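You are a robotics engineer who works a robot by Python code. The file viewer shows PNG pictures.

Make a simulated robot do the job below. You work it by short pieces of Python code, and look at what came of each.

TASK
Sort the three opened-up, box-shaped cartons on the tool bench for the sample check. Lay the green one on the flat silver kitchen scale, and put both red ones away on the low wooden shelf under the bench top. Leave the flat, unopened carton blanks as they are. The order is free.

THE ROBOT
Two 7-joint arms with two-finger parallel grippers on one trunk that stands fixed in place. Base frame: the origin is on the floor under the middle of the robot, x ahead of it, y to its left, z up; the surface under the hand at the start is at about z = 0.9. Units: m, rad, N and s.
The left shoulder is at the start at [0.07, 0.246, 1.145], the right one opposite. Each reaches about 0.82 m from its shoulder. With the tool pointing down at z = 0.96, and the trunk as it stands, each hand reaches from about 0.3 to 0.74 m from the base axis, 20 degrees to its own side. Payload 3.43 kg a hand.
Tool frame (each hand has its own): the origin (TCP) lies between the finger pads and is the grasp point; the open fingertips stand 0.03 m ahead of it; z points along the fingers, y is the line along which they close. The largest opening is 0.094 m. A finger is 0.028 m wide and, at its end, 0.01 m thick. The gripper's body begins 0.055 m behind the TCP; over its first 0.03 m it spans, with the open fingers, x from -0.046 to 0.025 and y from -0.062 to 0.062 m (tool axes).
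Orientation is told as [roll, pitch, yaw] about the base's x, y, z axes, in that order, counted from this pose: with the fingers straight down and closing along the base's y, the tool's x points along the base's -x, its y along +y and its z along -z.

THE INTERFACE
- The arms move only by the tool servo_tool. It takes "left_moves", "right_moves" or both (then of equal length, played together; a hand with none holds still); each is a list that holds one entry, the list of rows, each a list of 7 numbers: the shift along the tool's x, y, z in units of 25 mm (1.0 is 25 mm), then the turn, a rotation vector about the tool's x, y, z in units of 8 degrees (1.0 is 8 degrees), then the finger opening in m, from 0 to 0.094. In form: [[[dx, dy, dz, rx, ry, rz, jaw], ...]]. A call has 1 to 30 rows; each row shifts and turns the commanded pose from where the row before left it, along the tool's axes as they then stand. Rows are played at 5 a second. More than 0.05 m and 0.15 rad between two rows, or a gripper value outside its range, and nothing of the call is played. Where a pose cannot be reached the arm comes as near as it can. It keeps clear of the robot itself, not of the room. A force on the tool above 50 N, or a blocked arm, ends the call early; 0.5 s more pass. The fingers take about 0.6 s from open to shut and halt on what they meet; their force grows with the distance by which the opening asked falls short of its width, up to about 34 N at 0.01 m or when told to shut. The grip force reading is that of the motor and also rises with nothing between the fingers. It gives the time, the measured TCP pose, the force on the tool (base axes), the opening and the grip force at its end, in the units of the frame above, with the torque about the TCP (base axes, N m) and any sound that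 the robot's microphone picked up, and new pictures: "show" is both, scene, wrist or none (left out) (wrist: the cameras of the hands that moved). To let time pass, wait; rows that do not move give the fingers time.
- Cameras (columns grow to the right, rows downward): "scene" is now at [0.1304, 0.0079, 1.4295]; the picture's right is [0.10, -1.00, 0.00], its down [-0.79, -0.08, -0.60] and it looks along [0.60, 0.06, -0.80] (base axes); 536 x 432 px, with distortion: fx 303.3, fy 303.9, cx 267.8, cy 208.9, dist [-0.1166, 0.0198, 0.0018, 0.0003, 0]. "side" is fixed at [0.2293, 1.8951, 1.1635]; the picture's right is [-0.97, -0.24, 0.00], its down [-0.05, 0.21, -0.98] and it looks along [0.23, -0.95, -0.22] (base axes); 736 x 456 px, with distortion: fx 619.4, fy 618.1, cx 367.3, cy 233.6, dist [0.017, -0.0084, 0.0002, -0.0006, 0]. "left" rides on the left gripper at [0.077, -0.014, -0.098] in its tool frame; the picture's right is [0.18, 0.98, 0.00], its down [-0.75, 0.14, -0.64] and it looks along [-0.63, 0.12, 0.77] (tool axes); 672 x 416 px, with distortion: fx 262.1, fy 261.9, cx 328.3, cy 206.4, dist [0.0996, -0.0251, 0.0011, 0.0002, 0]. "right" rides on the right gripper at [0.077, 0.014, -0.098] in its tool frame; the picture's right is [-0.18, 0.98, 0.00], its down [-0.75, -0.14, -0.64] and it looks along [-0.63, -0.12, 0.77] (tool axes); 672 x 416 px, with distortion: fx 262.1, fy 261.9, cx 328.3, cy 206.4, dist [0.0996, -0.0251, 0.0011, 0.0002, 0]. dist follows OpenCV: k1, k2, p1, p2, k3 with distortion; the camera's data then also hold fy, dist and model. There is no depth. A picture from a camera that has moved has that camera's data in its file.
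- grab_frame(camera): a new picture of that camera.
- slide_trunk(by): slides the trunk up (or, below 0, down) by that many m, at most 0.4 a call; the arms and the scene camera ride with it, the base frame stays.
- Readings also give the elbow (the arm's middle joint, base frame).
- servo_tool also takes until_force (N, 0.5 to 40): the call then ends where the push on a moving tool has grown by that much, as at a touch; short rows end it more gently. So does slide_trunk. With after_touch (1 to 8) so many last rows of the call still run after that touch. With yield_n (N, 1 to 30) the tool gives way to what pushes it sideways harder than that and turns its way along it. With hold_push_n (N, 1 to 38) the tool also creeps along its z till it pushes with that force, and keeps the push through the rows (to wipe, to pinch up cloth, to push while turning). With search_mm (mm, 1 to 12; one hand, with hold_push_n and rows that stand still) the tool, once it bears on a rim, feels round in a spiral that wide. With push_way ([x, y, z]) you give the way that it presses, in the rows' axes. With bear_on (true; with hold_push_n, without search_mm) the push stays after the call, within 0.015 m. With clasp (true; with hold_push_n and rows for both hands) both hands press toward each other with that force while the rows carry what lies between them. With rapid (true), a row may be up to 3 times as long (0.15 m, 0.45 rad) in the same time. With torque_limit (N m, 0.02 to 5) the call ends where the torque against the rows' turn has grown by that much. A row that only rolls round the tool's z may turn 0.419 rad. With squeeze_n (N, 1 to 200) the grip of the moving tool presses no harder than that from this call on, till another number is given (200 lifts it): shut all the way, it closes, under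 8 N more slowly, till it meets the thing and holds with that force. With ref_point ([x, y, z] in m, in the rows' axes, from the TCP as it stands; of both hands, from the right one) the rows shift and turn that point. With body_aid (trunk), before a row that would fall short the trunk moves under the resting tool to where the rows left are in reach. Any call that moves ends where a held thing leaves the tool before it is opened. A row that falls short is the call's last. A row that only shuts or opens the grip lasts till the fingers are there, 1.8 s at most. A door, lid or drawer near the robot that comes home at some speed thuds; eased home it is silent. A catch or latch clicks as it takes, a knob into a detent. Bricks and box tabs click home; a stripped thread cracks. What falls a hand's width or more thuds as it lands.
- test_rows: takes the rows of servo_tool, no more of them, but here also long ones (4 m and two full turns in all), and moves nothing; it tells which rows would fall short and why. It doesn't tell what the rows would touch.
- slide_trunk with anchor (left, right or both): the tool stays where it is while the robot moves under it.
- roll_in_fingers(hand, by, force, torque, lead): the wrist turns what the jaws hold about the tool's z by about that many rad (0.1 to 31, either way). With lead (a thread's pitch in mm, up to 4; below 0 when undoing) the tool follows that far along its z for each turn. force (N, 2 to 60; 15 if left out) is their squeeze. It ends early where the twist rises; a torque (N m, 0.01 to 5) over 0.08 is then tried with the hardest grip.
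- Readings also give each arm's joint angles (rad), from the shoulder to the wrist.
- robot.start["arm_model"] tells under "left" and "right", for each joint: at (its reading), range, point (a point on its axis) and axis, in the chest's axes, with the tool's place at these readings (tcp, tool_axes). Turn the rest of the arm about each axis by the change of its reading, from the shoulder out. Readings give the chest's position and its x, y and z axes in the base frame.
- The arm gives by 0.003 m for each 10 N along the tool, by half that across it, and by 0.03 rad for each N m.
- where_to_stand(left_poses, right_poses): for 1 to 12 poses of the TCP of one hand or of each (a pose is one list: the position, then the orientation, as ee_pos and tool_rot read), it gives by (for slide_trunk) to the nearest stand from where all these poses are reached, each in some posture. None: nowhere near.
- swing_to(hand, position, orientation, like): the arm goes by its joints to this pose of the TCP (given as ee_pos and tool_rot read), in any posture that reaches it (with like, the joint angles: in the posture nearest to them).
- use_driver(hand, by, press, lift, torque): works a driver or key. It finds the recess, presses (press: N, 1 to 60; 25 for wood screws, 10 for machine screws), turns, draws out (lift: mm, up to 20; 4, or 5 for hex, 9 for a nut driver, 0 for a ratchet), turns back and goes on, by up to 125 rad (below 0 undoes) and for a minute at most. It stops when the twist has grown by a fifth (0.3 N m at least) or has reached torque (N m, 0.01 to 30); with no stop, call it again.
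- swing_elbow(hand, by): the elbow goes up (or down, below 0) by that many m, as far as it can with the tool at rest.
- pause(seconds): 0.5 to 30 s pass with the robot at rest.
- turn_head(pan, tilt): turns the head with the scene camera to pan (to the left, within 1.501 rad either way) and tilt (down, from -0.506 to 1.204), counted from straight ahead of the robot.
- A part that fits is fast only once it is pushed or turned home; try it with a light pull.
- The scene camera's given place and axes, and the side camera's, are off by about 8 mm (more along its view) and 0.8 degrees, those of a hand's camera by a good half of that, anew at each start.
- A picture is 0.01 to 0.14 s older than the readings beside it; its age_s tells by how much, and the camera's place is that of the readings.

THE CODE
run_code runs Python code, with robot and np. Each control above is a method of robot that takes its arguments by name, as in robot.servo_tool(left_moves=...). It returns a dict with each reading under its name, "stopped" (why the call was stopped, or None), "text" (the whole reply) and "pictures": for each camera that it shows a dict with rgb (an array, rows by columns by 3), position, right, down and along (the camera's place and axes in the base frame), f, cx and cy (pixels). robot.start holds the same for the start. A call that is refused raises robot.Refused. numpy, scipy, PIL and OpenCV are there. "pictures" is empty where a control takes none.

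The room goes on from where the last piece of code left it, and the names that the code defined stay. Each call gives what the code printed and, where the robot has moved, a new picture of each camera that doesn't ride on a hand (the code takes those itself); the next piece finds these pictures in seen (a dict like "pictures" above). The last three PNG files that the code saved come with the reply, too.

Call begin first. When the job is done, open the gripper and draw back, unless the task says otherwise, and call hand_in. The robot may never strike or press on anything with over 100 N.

Request:
begin()

```text
The code runs in /workdir/runs/start0.
time: 0.0
left_ee_pos: [0.4136, 0.4159, 1.2371]
left_tool_rot: [0.001, 0.0, 0.0]
left_wrist_force: [0.3, -0.4, 0.0]
left_moment: [0.0, 0.0, -0.02]
left_opening: 0.0939
left_finger_force: 0.1
left_joint angles: [2.96, -0.173, -0.67, 1.611, 0.813, -1.806, -0.103]
left_elbow: [0.1424, 0.2135, 1.4242]
right_ee_pos: [0.5374, -0.0749, 1.1831]
right_tool_rot: [0.0, -0.001, 0.0]
right_wrist_force: [0.1, 1.6, 0.4]
right_moment: [0.01, 0.01, -0.01]
right_opening: 0.0942
right_finger_force: 0.2
right_joint angles: [2.628, -0.038, 0.483, 1.215, 0.337, -1.747, 1.007]
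right_elbow: [0.2351, -0.2225, 1.3853]
trunk travel left (down, up): [-0.725, 0.115]
chest position: [-0.0001, 0.0006, 1.1442]
chest axes: [[1.0, 0.0, -0.0001], [0.0, 1.0, -0.0001], [0.0001, 0.0001, 1.0]]
head pan, tilt: [0.098, 0.923]
at 0 s; pictures: scene, side
```

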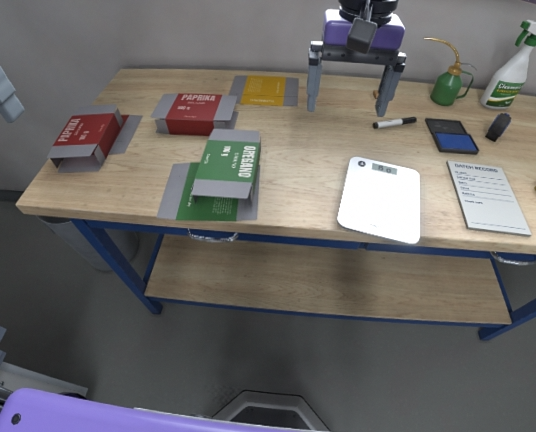

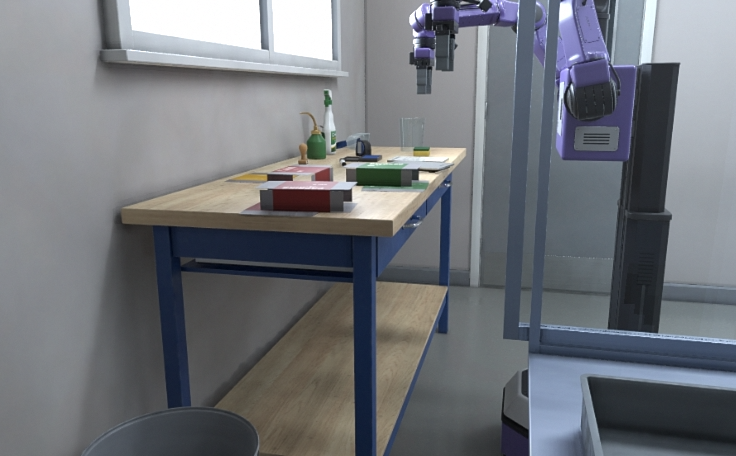

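```python
import numpy as np, cv2
from PIL import Image
print(robot.start.keys())
print(robot.start['arm_model'])
for k,v in robot.start['pictures'].items():
    print(k,{a:b for a,b in v.items() if a!='rgb'})
def up(img,name,box=None,s=3):
    im=Image.fromarray(img)
    if box: im=im.crop(box)
    im=im.resize((int(im.width*s),int(im.height*s)),Image.LANCZOS); im.save(name)
P=robot.start['pictures']
up(P['scene']['rgb'],'a.png',(0,40,300,250),4)
up(P['side']['rgb'],'b.png',(100,100,500,300),3)
L=robot.grab_frame(camera='left'); print(L.keys())
```

```text
dict_keys(['stopped', 'text', 'time', 'left_ee_pos', 'left_tool_rot', 'left_wrist_force', 'left_moment', 'left_opening', 'left_finger_force', 'left_joint angles', 'left_elbow', 'right_ee_pos', 'right_tool_rot', 'right_wrist_force', 'right_moment', 'right_opening', 'right_finger_force', 'right_joint angles', 'right_elbow', 'trunk travel left (down, up)', 'chest position', 'chest axes', 'head pan, tilt', 'pictures', 'arm_model'])
{'left': {'at': [2.96008, -0.17331, -0.66968, 1.61076, 0.8135, -1.80624, -0.10297], 'range': [[-1.15192, 2.96706], [-0.40143, 2.56563], [-2.56563, 2.56563], [0.03491, 2.51327], [-2.86234, 2.86234], [-2.86234, 2.86234], [-3.00197, 3.00197]], 'point': [[0.0698, 0.177, 0.0001], [0.0698, 0.2462, 0.0001], [0.0853, 0.2312, 0.0843], [0.1447, 0.2144, 0.2795], [0.2347, 0.2761, 0.3002], [0.4127, 0.4166, 0.2832], [0.4128, 0.4166, 0.2282]], 'axis': [[0.0, -1.0, -0.0001], [-0.9836, 0.0, 0.1804], [-0.1777, 0.1726, -0.9688], [-0.5862, 0.7722, 0.245], [-0.7827, -0.6179, 0.0748], [0.0888, -0.8615, 0.4999], [-0.0004, -0.0003, 1.0]], 'slides': [False, False, False, False, False, False, False], 'tcp': [0.4128, 0.4167, 0.0932], 'tool_axes': [[-1.0, 0.0, -0.0004], [0.0, 1.0, 0.0003], [0.0004, 0.0003, -1.0]]}, 'right':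 {'at': [2.62899, -0.03752, 0.48311, 1.21492, 0.3372, -1.74795, 1.00705], 'range': [[-1.15192, 2.96706], [-0.40143, 2.56563], [-2.56563, 2.56563], [0.03491, 2.51327], [-2.86234, 2.86234], [-2.86234, 2.86234], [-3.00197, 3.00197]], 'point': [[0.0698, -0.1772, 0.0001], [0.0698, -0.2464, 0.0001], [0.1124, -0.2431, 0.0757], [0.2343, -0.2218, 0.2389], [0.3349, -0.1776, 0.2552], [0.5365, -0.0756, 0.2284], [0.5365, -0.0756, 0.1734]], 'axis': [[0.0, -1.0, -0.0001], [0.8716, 0.0, -0.4903], [0.49, 0.0375, 0.8709], [-0.4211, 0.8849, 0.1989], [0.8862, 0.4482, -0.1177], [0.732, -0.4627, -0.5001], [0.0003, 0.0002, -1.0]], 'slides': [False, False, False, False, False, False, False], 'tcp': [0.5365, -0.0756, 0.0384], 'tool_axes': [[-1.0, 0.0002, -0.0003], [0.0002, 1.0, 0.0002], [0.0003, 0.0002, -1.0]]}}
scene {'position': array([0.1304, 0.0079, 1.4295]), 'right': array([ 9.710e-02, -9.953e-01,  1.000e-04]), 'down': array([-0.7937, -0.0775, -0.6033]), 'along': array([ 0.6005,  0.0585, -0.7975]), 'f': 303.3, 'cx': 267.8, 'cy': 208.9, 'fy': 303.9, 'dist': array([-0.1166,  0.0198,  0.0018,  0.0003,  0.    ]), 'model': 'radial', 'age_s': 0.041}
right {'position': array([ 0.4601, -0.0601,  1.2809]), 'right': array([1.831e-01, 9.831e-01, 1.000e-04]), 'down': array([ 0.7536, -0.1404,  0.6421]), 'along': array([ 0.6312, -0.1176, -0.7666]), 'f': 262.1, 'cx': 328.3, 'cy': 206.4, 'fy': 261.9, 'dist': array([ 0.0996, -0.0251,  0.0011,  0.0002,  0.    ]), 'model': 'radial', 'age_s': 0.024}
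left {'position': array([0.3351, 0.4019, 1.3346]), 'right': array([-0.1824,  0.9832,  0.0011]), 'down': array([0.7531, 0.1389, 0.6431]), 'along': array([ 0.6321,  0.118 , -0.7658]), 'f': 262.1, 'cx': 328.3, 'cy': 206.4, 'fy': 261.9, 'dist': array([ 0.0996, -0.0251,  0.0011,  0.0002,  0.    ]), 'model': 'radial', 'age_s': 0.038}
side {'position': array([0.2293, 1.8951, 1.1635]), 'right': array([-0.9712, -0.2382,  0.    ]), 'down': array([-0.0524,  0.2138, -0.9755]), 'along': array([ 0.2323, -0.9474, -0.2202]), 'f': 619.4, 'cx': 367.3, 'cy': 233.6, 'fy': 618.1, 'dist': array([ 0.017 , -0.0084,  0.0002, -0.0006,  0.    ]), 'model': 'radial', 'age_s': 0.092}
dict_keys(['stopped', 'text', 'taken', 'pictures'])
at 0 s; pictures: a.png, b.png
```

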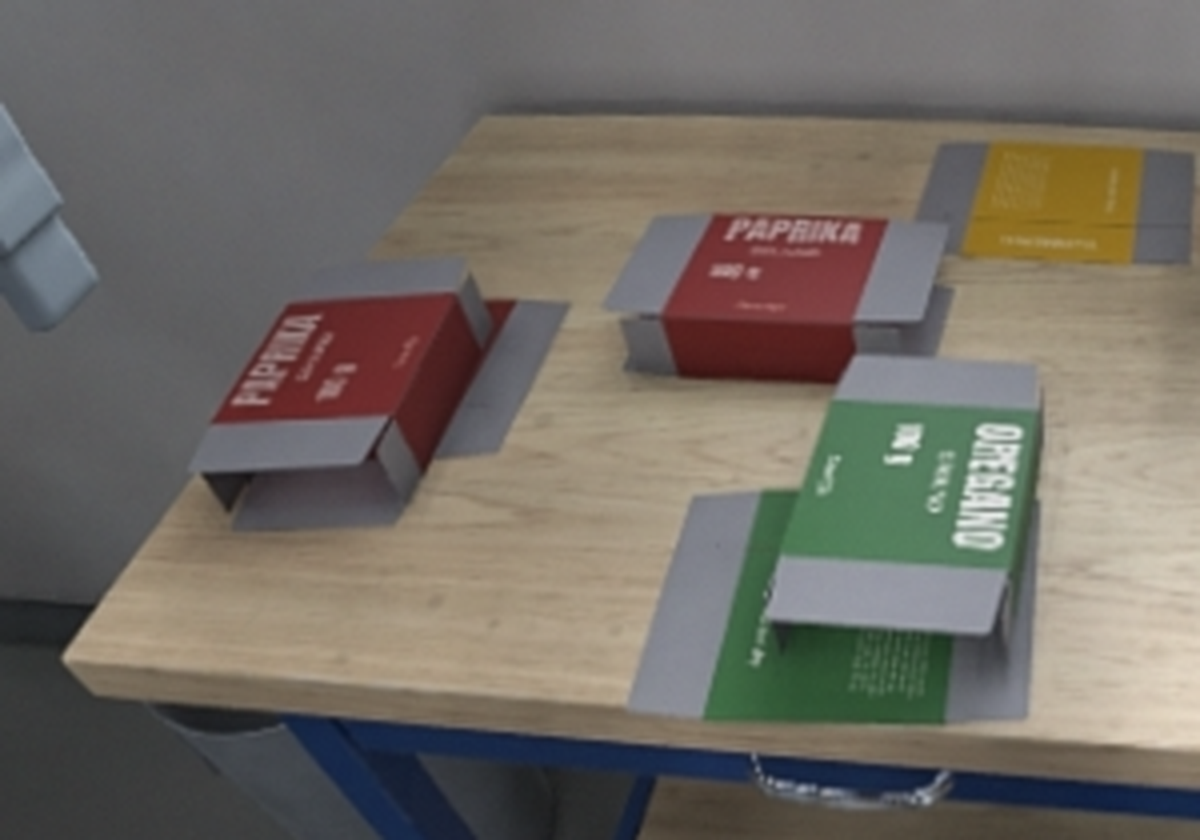

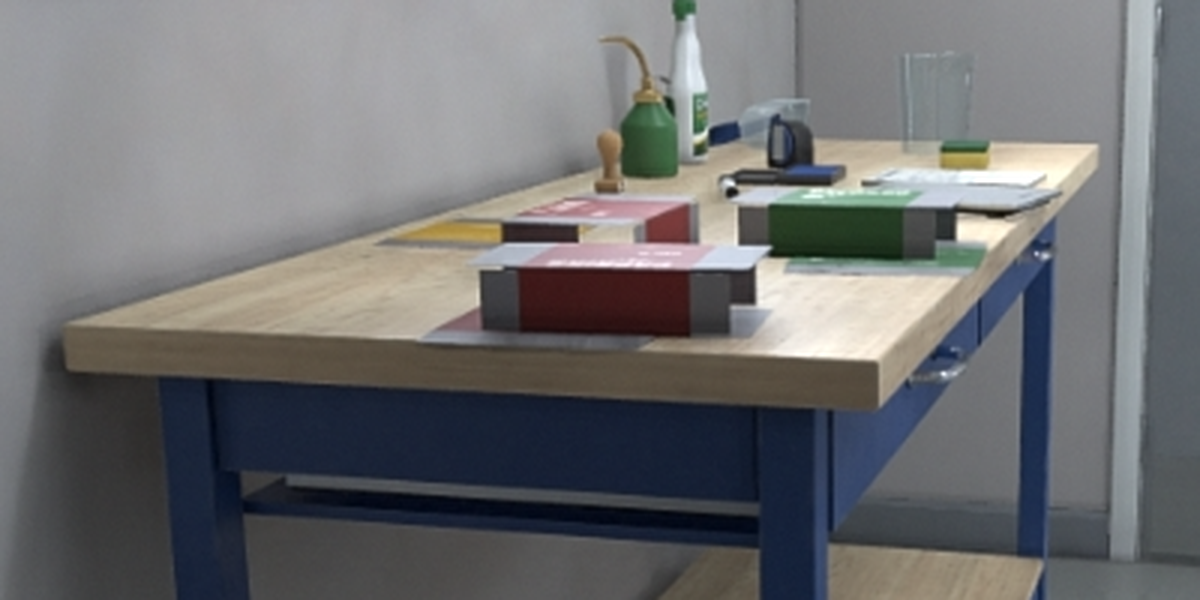

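```python
from scipy.spatial.transform import Rotation as Rot
def K(c): return np.array([[c['f'],0,c['cx']],[0,c.get('fy',c['f']),c['cy']],[0,0,1.]])
def Rc(c): return np.array([c['right'],c['down'],c['along']]).T
def ray(c,uv):
    p=cv2.undistortPointsIter(np.array([[uv]],float),K(c),np.array(c['dist'],float),None,None,(3,100,1e-9))[0,0]
    d=Rc(c)@np.array([p[0],p[1],1]); return d/np.linalg.norm(d)
def onz(c,uv,z):
    d=ray(c,uv); o=np.array(c['position']); return o+d*(z-o[2])/d[2]
def proj(c,X):
    X=np.atleast_2d(np.array(X,float)); Y=(X-np.array(c['position']))@Rc(c)
    return cv2.projectPoints(Y,np.zeros(3),np.zeros(3),K(c),np.array(c['dist'],float))[0][:,0]
def tri(obs):
    A=np.zeros((3,3));b=np.zeros(3)
    for c,uv in obs:
        d=ray(c,uv);M=np.eye(3)-np.outer(d,d);A+=M;b+=M@np.array(c['position'])
    X=np.linalg.solve(A,b)
    return X,[np.round(proj(c,X)[0]-np.array(uv),1) for c,uv in obs]
np.set_printoptions(precision=4,suppress=True,linewidth=150)
up(P['left']['rgb'],'a.png',None,2); up(P['right']['rgb'],'b.png',None,2)
sc=P['scene'];sd=P['side']
print(tri([(sc,(16,204.5)),(sd,(392.7,220.3))]))
print(tri([(sc,(121,69)),(sd,(121.5,208.3))]))
```

```text
(array([0.4806, 0.6478, 0.9053]), [array([-0. ,  0.1]), array([-0.1, -0. ])])
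(array([1.1226, 0.6489, 0.9005]), [array([-0.2, -0.7]), array([0.6, 1. ])])
at 0 s; pictures: a.png, b.png
```

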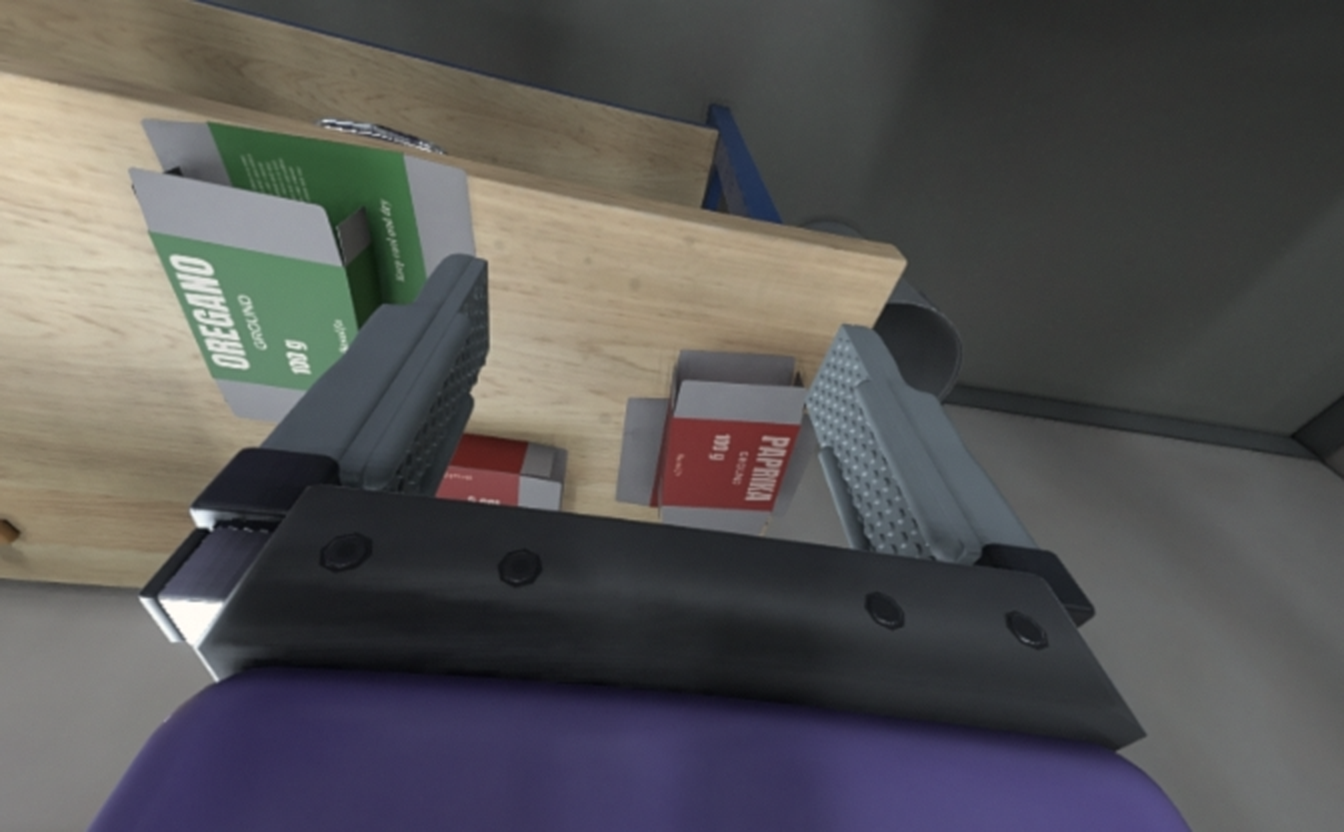

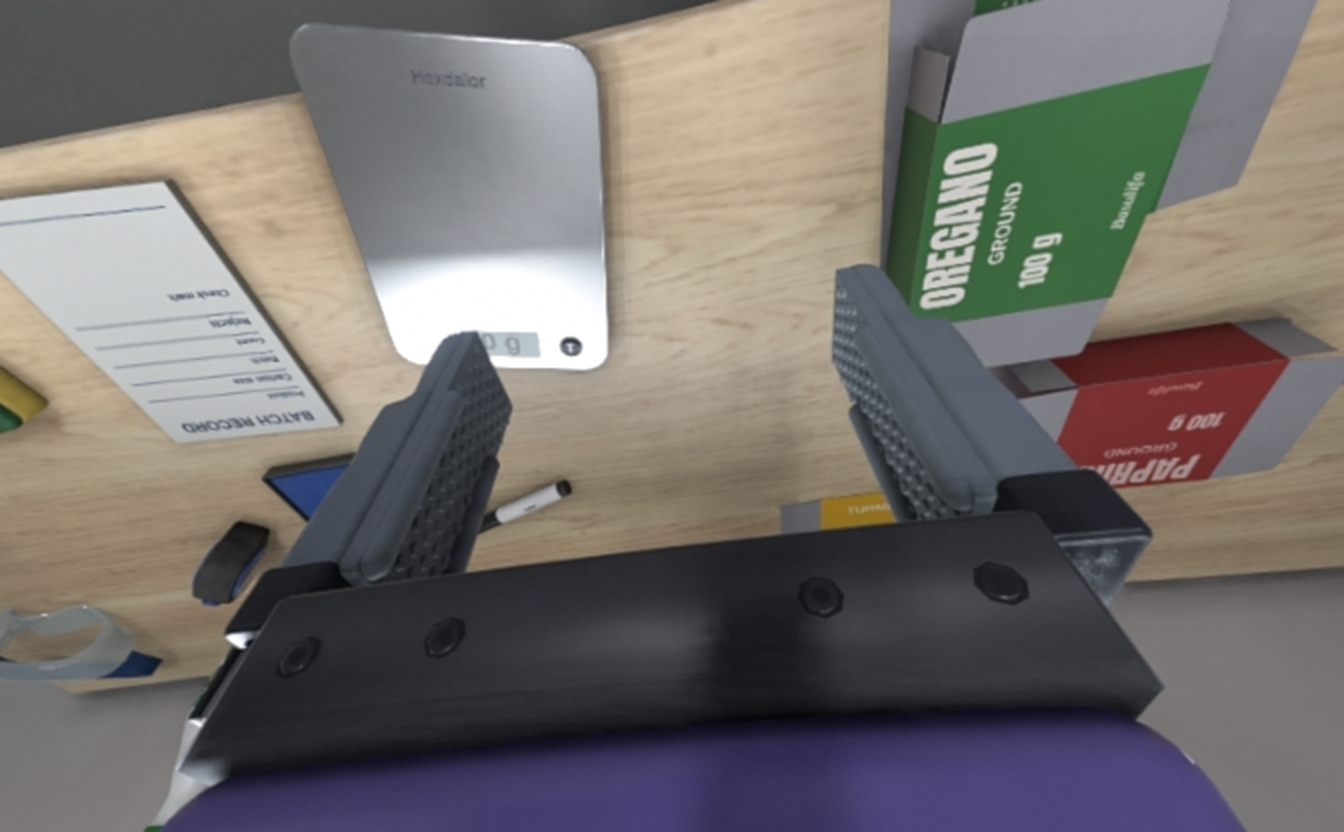

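```python
lc=P['left'];rc=P['right']
S=lambda u,v:(u/4-.5,v/4+40-.5)
W=lambda u,v:(u/2-.5,v/2-.5)
D=lambda u,v:(u/3+100-.5,v/3+100-.5)
print('green')
print('near right',tri([(sc,S(1010,568)),(rc,W(940,123)),(lc,W(148,231))]))
print('near left',tri([(sc,S(778,556)),(rc,W(1207,65)),(lc,W(342,267)),(sd,D(903,207))]))
print('far left',tri([(sc,S(835,400)),(rc,W(1110,297)),(sd,D(769,205))]))
print('far right',tri([(sc,S(1038,411)),(lc,W(215,379))]))
print('red1')
print('near left',tri([(sc,S(214,423)),(lc,W(801,425)),(sd,D(690,268))]))
print('far left',tri([(sc,S(288,304)),(lc,W(770,511)),(sd,D(519,267))]))
print('near right',tri([(sc,S(389,415)),(lc,W(673,418))]))
print('far right',tri([(sc,S(456,292)),(lc,W(662,506))]))
print('red2')
print('near left',tri([(sc,S(662,316)),(lc,W(520,475)),(rc,W(1288,359))]))
print('near right',tri([(sc,S(854,321)),(rc,W(1078,386))]))
for uv in [(712,214),(888,219)]: print(onz(sc,S(*uv),0.94))
print('scale')
for uv in [(352,157),(420,170),(419,243),(337,224)]: print(onz(sc,uv,0.915))
print('shelf', tri([(sc,(145,294)),(lc,W(716,129))]))
up(sc['rgb'],'a.png',(100,130,536,350),3)
up(sd['rgb'],'b.png',(100,200,600,456),2.6)
```

```text
green
near right (array([0.5551, 0.08  , 0.9524]), [array([1.3, 1.4]), array([ 3. , -2.1]), array([0.7, 2.9])])
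near left (array([0.5518, 0.2024, 0.9575]), [array([ 2.1, -0. ]), array([10.8, -7.2]), array([-1.6,  1.3]), array([-0.9,  1.3])])
far left (array([0.6799, 0.2   , 0.9581]), [array([ 1.9, -0.4]), array([ 4.9, -2.4]), array([-0.5,  0.4])])
far right (array([0.6792, 0.0826, 0.9561]), [array([-0.1,  0.6]), array([-0.4,  0.8])])
red1
near left (array([0.6331, 0.5972, 0.9592]), [array([ 0.8, -0.2]), array([ 0.9, -0.2]), array([ 0.2, -0.1])])
far left (array([0.7601, 0.6121, 0.9573]), [array([ 1.9, -0.7]), array([ 2.3, -0.2]), array([0.8, 0. ])])
near right (array([0.6396, 0.4738, 0.9663]), [array([ 0.2, -0.6]), array([ 0.3, -0.8])])
far right (array([0.7657, 0.4873, 0.9644]), [array([ 0.1, -0.4]), array([ 0.1, -0.5])])
red2
near left (array([0.7619, 0.3364, 0.9506]), [array([2.1, 0.2]), array([1. , 0.5]), array([ 4. , -1.1])])
near right (array([0.7741, 0.2147, 0.9414]), [array([0.5, 0.9]), array([1.5, 1.2])])
[0.9019 0.3525 0.94  ]
[0.903  0.2191 0.94  ]
scale
[ 0.6986 -0.1465  0.915 ]
[ 0.6728 -0.3127  0.915 ]
[ 0.4621 -0.2662  0.915 ]
[ 0.493  -0.1002  0.915 ]
shelf (array([0.5377, 0.5517, 0.2536]), [array([ 0.9, -1.2]), array([ 1. , -1.6])])
at 0 s; pictures: a.png, b.png
```

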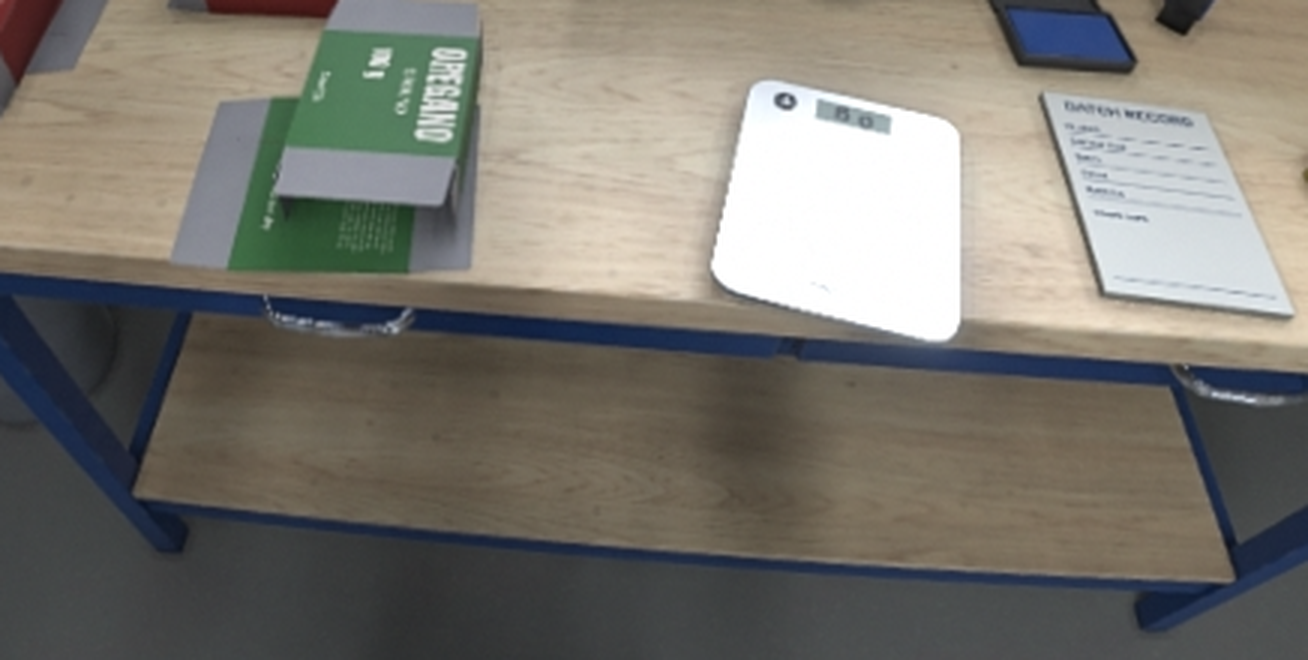

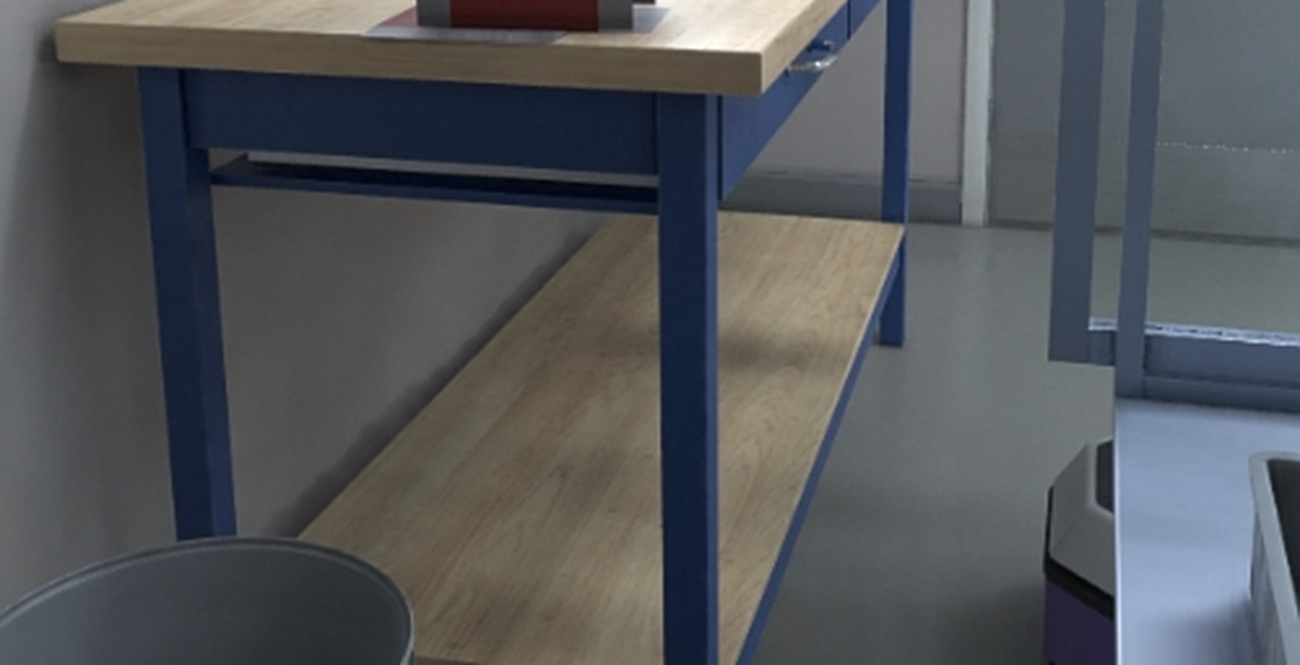

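```python
views={}
for nm,(p,t) in dict(l=(1.2,0.7),r=(-1.2,0.7),l2=(0.5,0.8),d=(0.0,1.2)).items():
    r=robot.turn_head(pan=p,tilt=t); views[nm]=r['pictures']['scene']
m=np.vstack([np.hstack([views['l']['rgb'],views['r']['rgb']]),np.hstack([views['l2']['rgb'],views['d']['rgb']])])
up(m,'a.png',None,1.5)
up(sd['rgb'],'b.png',(380,0,736,200),4)
r=robot.turn_head(pan=0.3,tilt=0.8)
print(r['text'])
```

```text
time: 9.1
left_ee_pos: [0.4136, 0.4159, 1.2371]
left_tool_rot: [0.001, 0.0, 0.0]
left_wrist_force: [-0.9, 1.2, -1.1]
left_moment: [-0.01, -0.01, -0.02]
left_opening: 0.0939
left_finger_force: 0.1
left_joint angles: [2.96, -0.173, -0.67, 1.611, 0.813, -1.806, -0.103]
left_elbow: [0.1424, 0.2135, 1.4242]
right_ee_pos: [0.5374, -0.0749, 1.1831]
right_tool_rot: [0.0, -0.001, 0.0]
right_wrist_force: [-0.5, 0.2, 0.2]
right_moment: [0.0, 0.01, -0.01]
right_opening: 0.0942
right_finger_force: 0.0
right_joint angles: [2.628, -0.038, 0.483, 1.215, 0.337, -1.747, 1.007]
right_elbow: [0.2351, -0.2225, 1.3853]
trunk travel left (down, up): [-0.725, 0.115]
chest position: [-0.0001, 0.0006, 1.1442]
chest axes: [[1.0, 0.0, -0.0001], [0.0, 1.0, -0.0001], [0.0001, 0.0001, 1.0]]
head pan, tilt: [0.3, 0.799]
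at 9 s; pictures: scene, side, a.png, b.png
```

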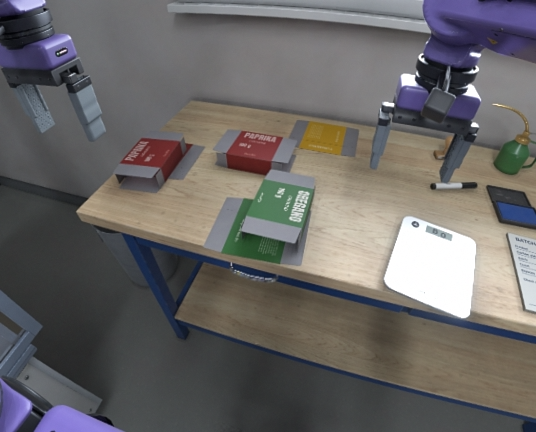

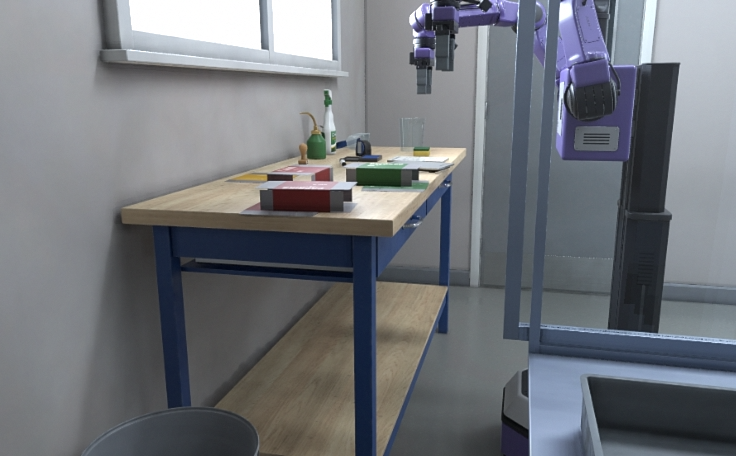

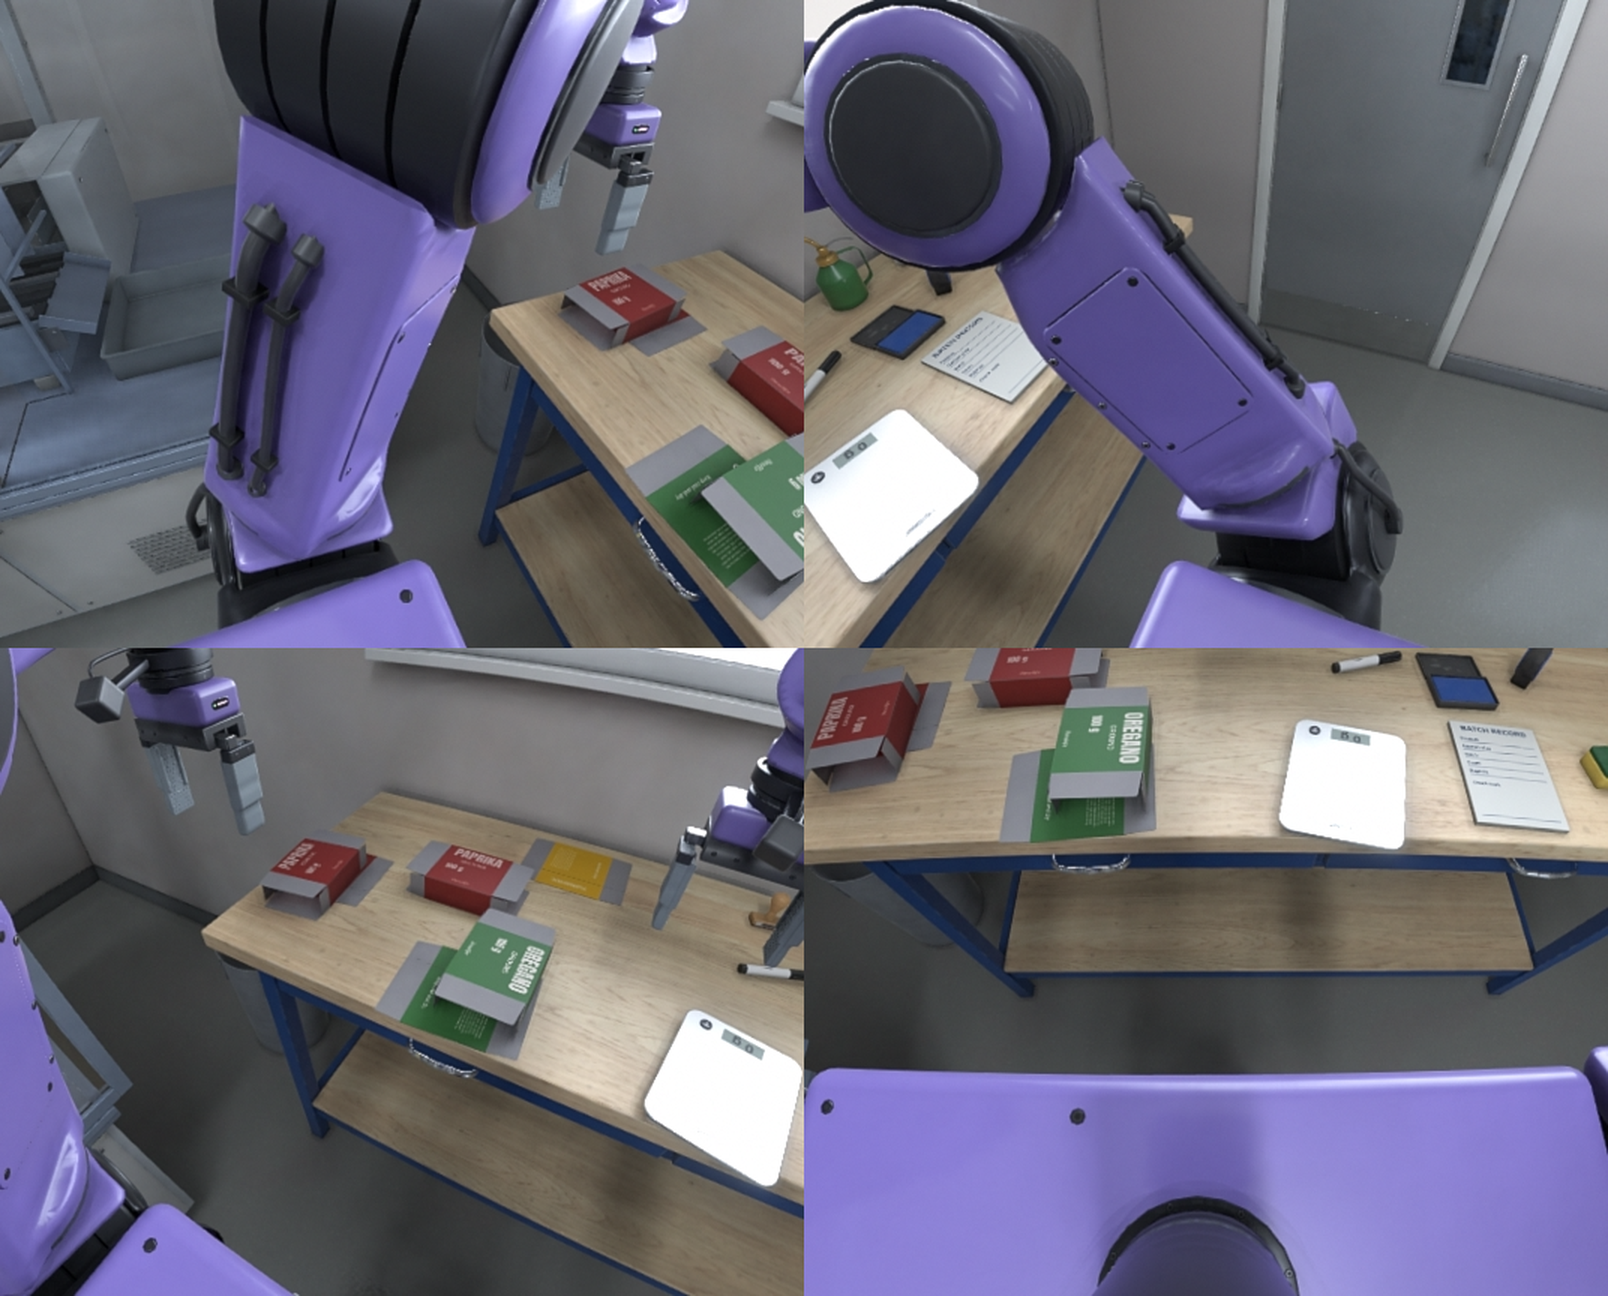

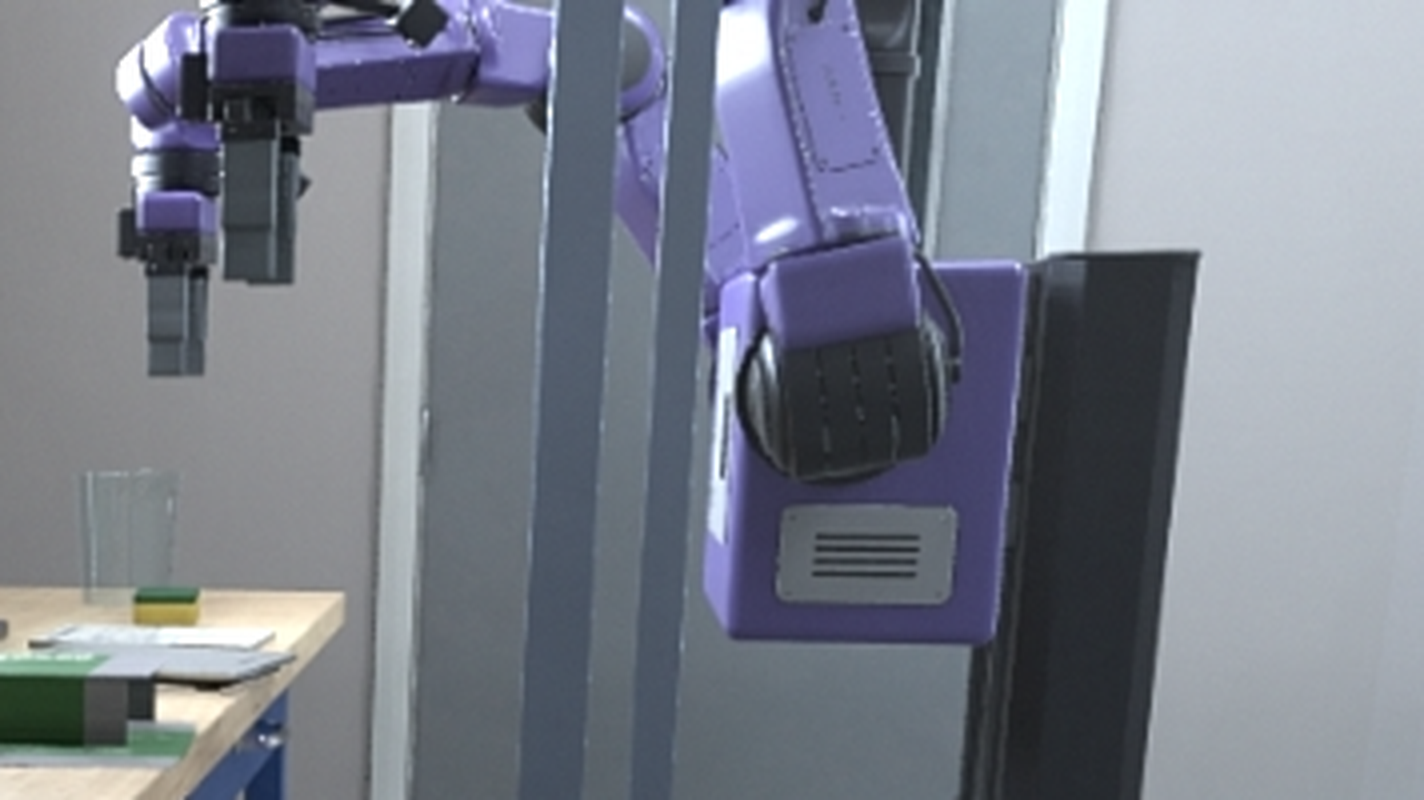

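```python
s3=seen['scene']; sd2=seen['side']
print(tri([(s3,(42,326)),(sd2,(504,338))]))
print(tri([(s3,(37,348)),(sd2,(529,354))]))
AM=robot.start['arm_model']
R0=np.diag([-1.,1,-1])
def rpy2R(r): return Rot.from_euler('xyz',r).as_matrix()@R0
def R2rpy(R): return Rot.from_matrix(R@R0.T).as_euler('xyz')
def fk(hand,q,cz=1.1442,full=False):
    m=AM[hand]; R=np.eye(3); t=np.zeros(3); pts=[];axs=[]
    for i in range(7):
        p=np.array(m['point'][i]);a=np.array(m['axis'][i]);a=a/np.linalg.norm(a)
        pts.append(R@p+t);axs.append(R@a)
        Ri=Rot.from_rotvec(a*(q[i]-m['at'][i])).as_matrix()
        t=R@(p-Ri@p)+t; R=R@Ri
    off=np.array([0,0,cz])
    p=R@np.array(m['tcp'])+t+off; Rt=R@np.array(m['tool_axes']).T
    if full: return p,Rt,np.array(pts)+off,np.array(axs)
    return p,Rt
from scipy.optimize import least_squares
def ik(hand,p,R,q0,cz=1.1442,w=0.003):
    rg=np.array(AM[hand]['range']);lo=rg[:,0]+0.03;hi=rg[:,1]-0.03
    q0=np.clip(q0,lo+1e-4,hi-1e-4)
    def f(q):
        pp,RR=fk(hand,q,cz)
        return np.r_[pp-p,0.3*Rot.from_matrix(RR@R.T).as_rotvec(),w*(q-q0)]
    s=least_squares(f,q0,bounds=(lo,hi),max_nfev=60)
    return s.x,np.linalg.norm(s.fun[:6])
print(fk('left',robot.start['left_joint angles'],full=True))
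print(fk('left',np.zeros(7),full=True))
print(fk('right',np.zeros(7),full=True))
t=robot.test_rows(left_moves=[[[0,0,2,0,0,0,0.09]]]);print(t)
```

```text
(array([0.2397, 0.6949, 0.6842]), [array([ 0.3, -0.4]), array([0.6, 0.2])])
(array([0.1896, 0.69  , 0.6531]), [array([ 0.3, -0.3]), array([0.5, 0.1])])
(array([0.4127, 0.4169, 1.2373]), array([[-1.    , -0.0005,  0.0001],
       [-0.0005,  1.    ,  0.0003],
       [-0.0001,  0.0003, -1.    ]]), array([[0.0698, 0.177 , 1.1443],
       [0.0698, 0.2462, 1.1443],
       [0.0853, 0.2312, 1.2285],
       [0.1447, 0.2145, 1.4237],
       [0.2347, 0.2762, 1.4444],
       [0.4126, 0.4168, 1.4273],
       [0.4127, 0.4168, 1.3723]]), array([[ 0.    , -1.    , -0.0001],
       [-0.9836, -0.    ,  0.1805],
       [-0.1778,  0.1723, -0.9689],
       [-0.5865,  0.7721,  0.2448],
       [-0.7824, -0.6182,  0.0752],
       [ 0.0894, -0.8615,  0.4999],
       [-0.0001, -0.0003,  1.    ]]))
(array([0.0699, 0.2463, 0.3304]), array([[-1.    ,  0.    ,  0.0001],
       [ 0.    ,  1.    ,  0.    ],
       [-0.0001,  0.    , -1.    ]]), array([[0.0698, 0.177 , 1.1443],
       [0.0698, 0.2462, 1.1443],
       [0.0698, 0.2462, 1.0574],
       [0.0401, 0.2463, 0.8548],
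       [0.0698, 0.2462, 0.7478],
       [0.0698, 0.2462, 0.5204],
       [0.0699, 0.2462, 0.4654]]), array([[ 0.    , -1.    , -0.0001],
       [ 1.    ,  0.    ,  0.0001],
       [-0.0001, -0.    ,  1.    ],
       [ 0.0001,  1.    ,  0.0001],
       [-0.    , -0.0001,  1.    ],
       [-0.0001, -0.866 ,  0.5001],
       [-0.0001, -0.    ,  1.    ]]))
(array([ 0.0699, -0.2463,  0.3302]), array([[-1.    , -0.    ,  0.0002],
       [-0.    ,  1.    ,  0.0001],
       [-0.0002,  0.0001, -1.    ]]), array([[ 0.0698, -0.1772,  1.1443],
       [ 0.0698, -0.2464,  1.1443],
       [ 0.0698, -0.2463,  1.0574],
       [ 0.0402, -0.2463,  0.8548],
       [ 0.0699, -0.2463,  0.7477],
       [ 0.0699, -0.2463,  0.5202],
       [ 0.0699, -0.2463,  0.4652]]), array([[ 0.    , -1.    , -0.0001],
       [-1.    , -0.    , -0.0002],
       [ 0.0001,  0.0002, -1.    ],
       [-0.    ,  1.    ,  0.0001],
       [ 0.0002,  0.0001, -1.    ],
       [ 0.0002, -0.8659, -0.5003],
       [ 0.0002,  0.0001, -1.    ]]))
{'stopped': None, 'text': 'every row is in reach', 'every row is in reach': '', 'pictures': {}}
at 9 s; pictures: scene, side
```

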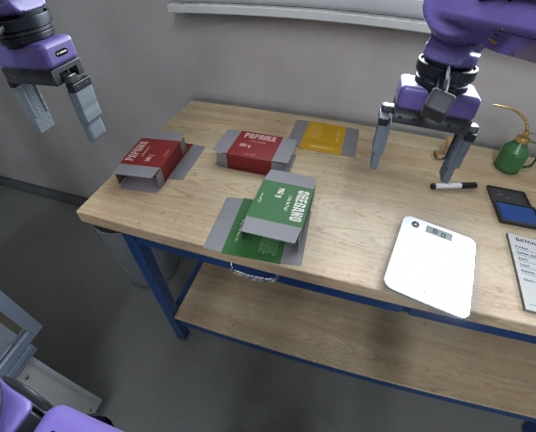

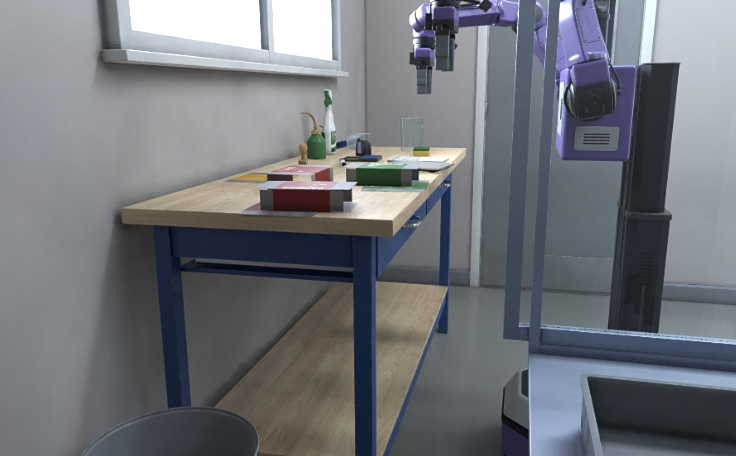

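```python
def toolcam(hand):
    s=1 if hand=='left' else -1
    c=dict(P[hand]); R=rpy2R(robot.start[hand+'_tool_rot']); p=np.array(robot.start[hand+'_ee_pos'])
    c['position']=R.T@(np.array(c['position'])-p)
    for k in ['right','down','along']: c[k]=R.T@np.array(c[k])
    return c
tc=toolcam('right')
def onplane(c,uv,ax,val):
    d=ray(c,uv); o=np.array(c['position']); return o+d*(val-o[ax])/d[ax]
for uv in [(278,601),(1038,513),(1163,688),(185,765),(228,632),(1152,535),(840,268),(475,333)]:
    print(uv,onplane(tc,W(*uv),0,0.025),onplane(tc,W(*uv),2,-0.055))
r=robot.turn_head(pan=-0.15,tilt=0.5); c=r['pictures']['scene']
up(c['rgb'],'a.png',(170,60,370,300),5)
hv=c
```

```text
(278, 601) [ 0.025  -0.0431 -0.0602] [ 0.0179 -0.051  -0.055 ]
(1038, 513) [ 0.025   0.0463 -0.0598] [ 0.0184  0.0503 -0.055 ]
(1163, 688) [ 0.025   0.046  -0.0773] [-0.0317  0.08   -0.055 ]
(185, 765) [ 0.025  -0.0419 -0.0775] [-0.0325 -0.1043 -0.055 ]
(228, 632) [ 0.025  -0.0472 -0.0635] [ 0.012  -0.0627 -0.055 ]
(1152, 535) [ 0.025   0.0542 -0.0635] [ 0.012  0.064 -0.055]
(840, 268) [0.025  0.0424 0.0033] [ 0.0551  0.0265 -0.055 ]
(475, 333) [ 0.025  -0.0353  0.0019] [ 0.0548 -0.0067 -0.055 ]
at 10 s; pictures: scene, side, a.png
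```

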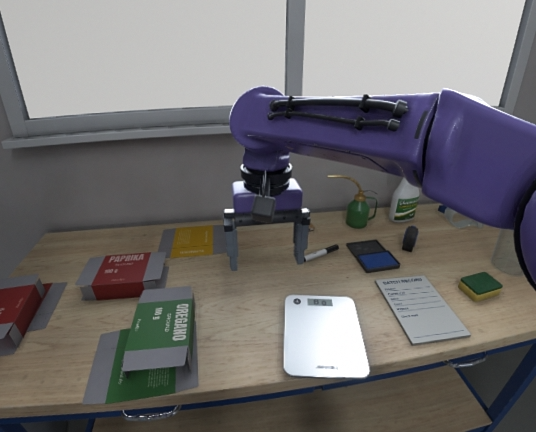

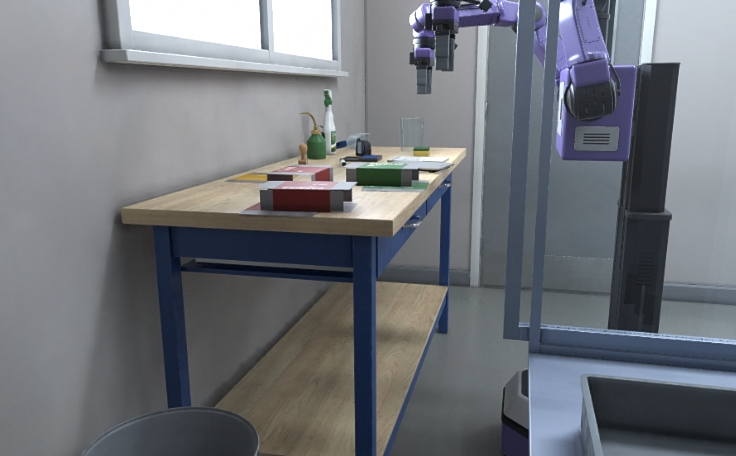

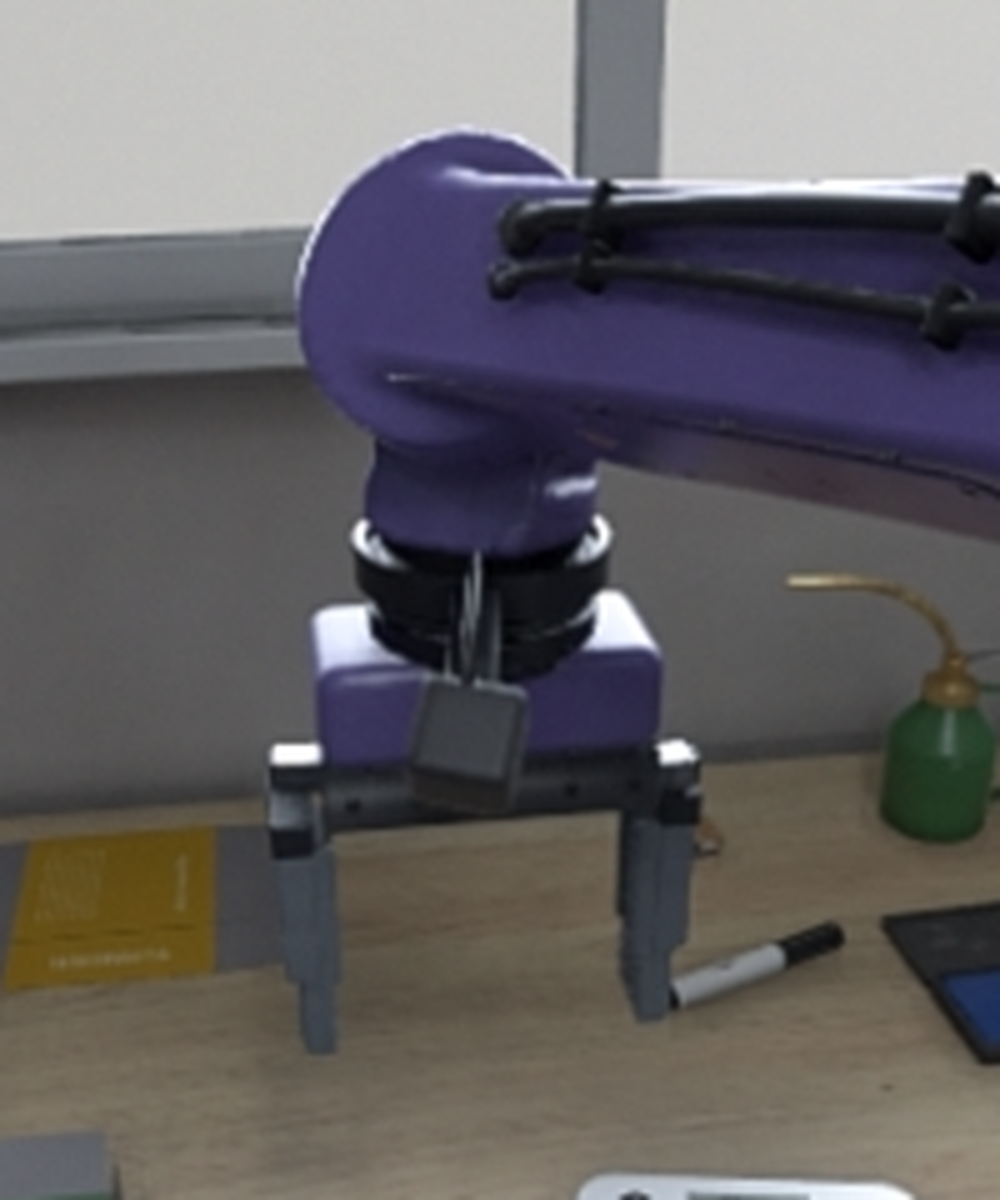

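```python
def Rlev(yaw,pitch,yup=1):
    yaw=np.radians(yaw);pitch=np.radians(pitch)
    z=np.array([np.cos(pitch)*np.cos(yaw),np.cos(pitch)*np.sin(yaw),-np.sin(pitch)])
    y=yup*np.array([np.sin(pitch)*np.cos(yaw),np.sin(pitch)*np.sin(yaw),np.cos(pitch)])
    return np.array([np.cross(y,z),y,z]).T
def sols(hand,p,R,cz=1.1442,n=25,seed=0):
    rng=np.random.default_rng(seed);rg=np.array(AM[hand]['range']);out=[]
    for i in range(n):
        q,e=ik(hand,np.array(p),R,rng.uniform(rg[:,0],rg[:,1]),cz,w=1e-4)
        if e<1e-3:
            el=fk(hand,q,cz,True)[2][3]; mg=np.min(np.minimum(q-rg[:,0],rg[:,1]-q))
            out.append((q,el,mg))
    out.sort(key=lambda a:a[1][2])
    for q,el,mg in out: print(np.round(q,2),np.round(el,3),round(mg,2))
    return out
for yup in (1,-1):
    print('right yup',yup); o=sols('right',[0.55,0.14,0.96],Rlev(0,5,yup),n=20)
```

```text
right yup 1
[ 0.45 -0.26  2.13  1.42 -1.45  1.35 -0.76] [ 0.203 -0.148  0.905] 0.14
[ 0.62 -0.17  1.97  1.43  2.7  -1.53 -2.97] [ 0.242 -0.17   0.923] 0.03
[ 0.71 -0.14  1.89  1.43  2.83 -1.61 -2.88] [ 0.262 -0.179  0.936] 0.03
[ 0.84 -0.1   1.76  1.42 -1.18  1.71 -0.65] [ 0.286 -0.187  0.959] 0.3
[ 1.17 -0.09  1.45  1.43 -2.83 -1.89 -2.41] [ 0.332 -0.19   1.031] 0.03
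[ 1.2  -0.1   1.43  1.42 -0.88  1.9  -0.46] [ 0.334 -0.189  1.037] 0.31
[ 1.4  -0.14  1.24  1.43 -2.54 -1.94 -2.18] [ 0.347 -0.177  1.087] 0.26
[ 1.55 -0.21  1.1   1.43 -2.36 -1.92 -2.05] [ 0.347 -0.161  1.125] 0.19
[ 1.7  -0.3   0.96  1.43 -0.25  1.87  0.02] [ 0.34  -0.139  1.163] 0.11
[ 1.78 -0.35  0.89  1.43 -2.12 -1.83 -1.88] [ 0.332 -0.126  1.18 ] 0.05
right yup -1
[ 0.71 -0.14  1.88  1.42  2.83 -1.61  0.26] [ 0.262 -0.178  0.937] 0.03
[ 0.86 -0.1   1.75  1.42 -1.17  1.72  2.5 ] [ 0.289 -0.188  0.962] 0.3
[ 1.06 -0.09  1.56  1.42 -1.01  1.84  2.59] [ 0.319 -0.192  1.004] 0.32
[ 1.75 -0.33  0.92  1.42 -2.15 -1.85  1.24] [ 0.335 -0.13   1.174] 0.07
at 10 s; pictures: none, as the robot has not moved
```

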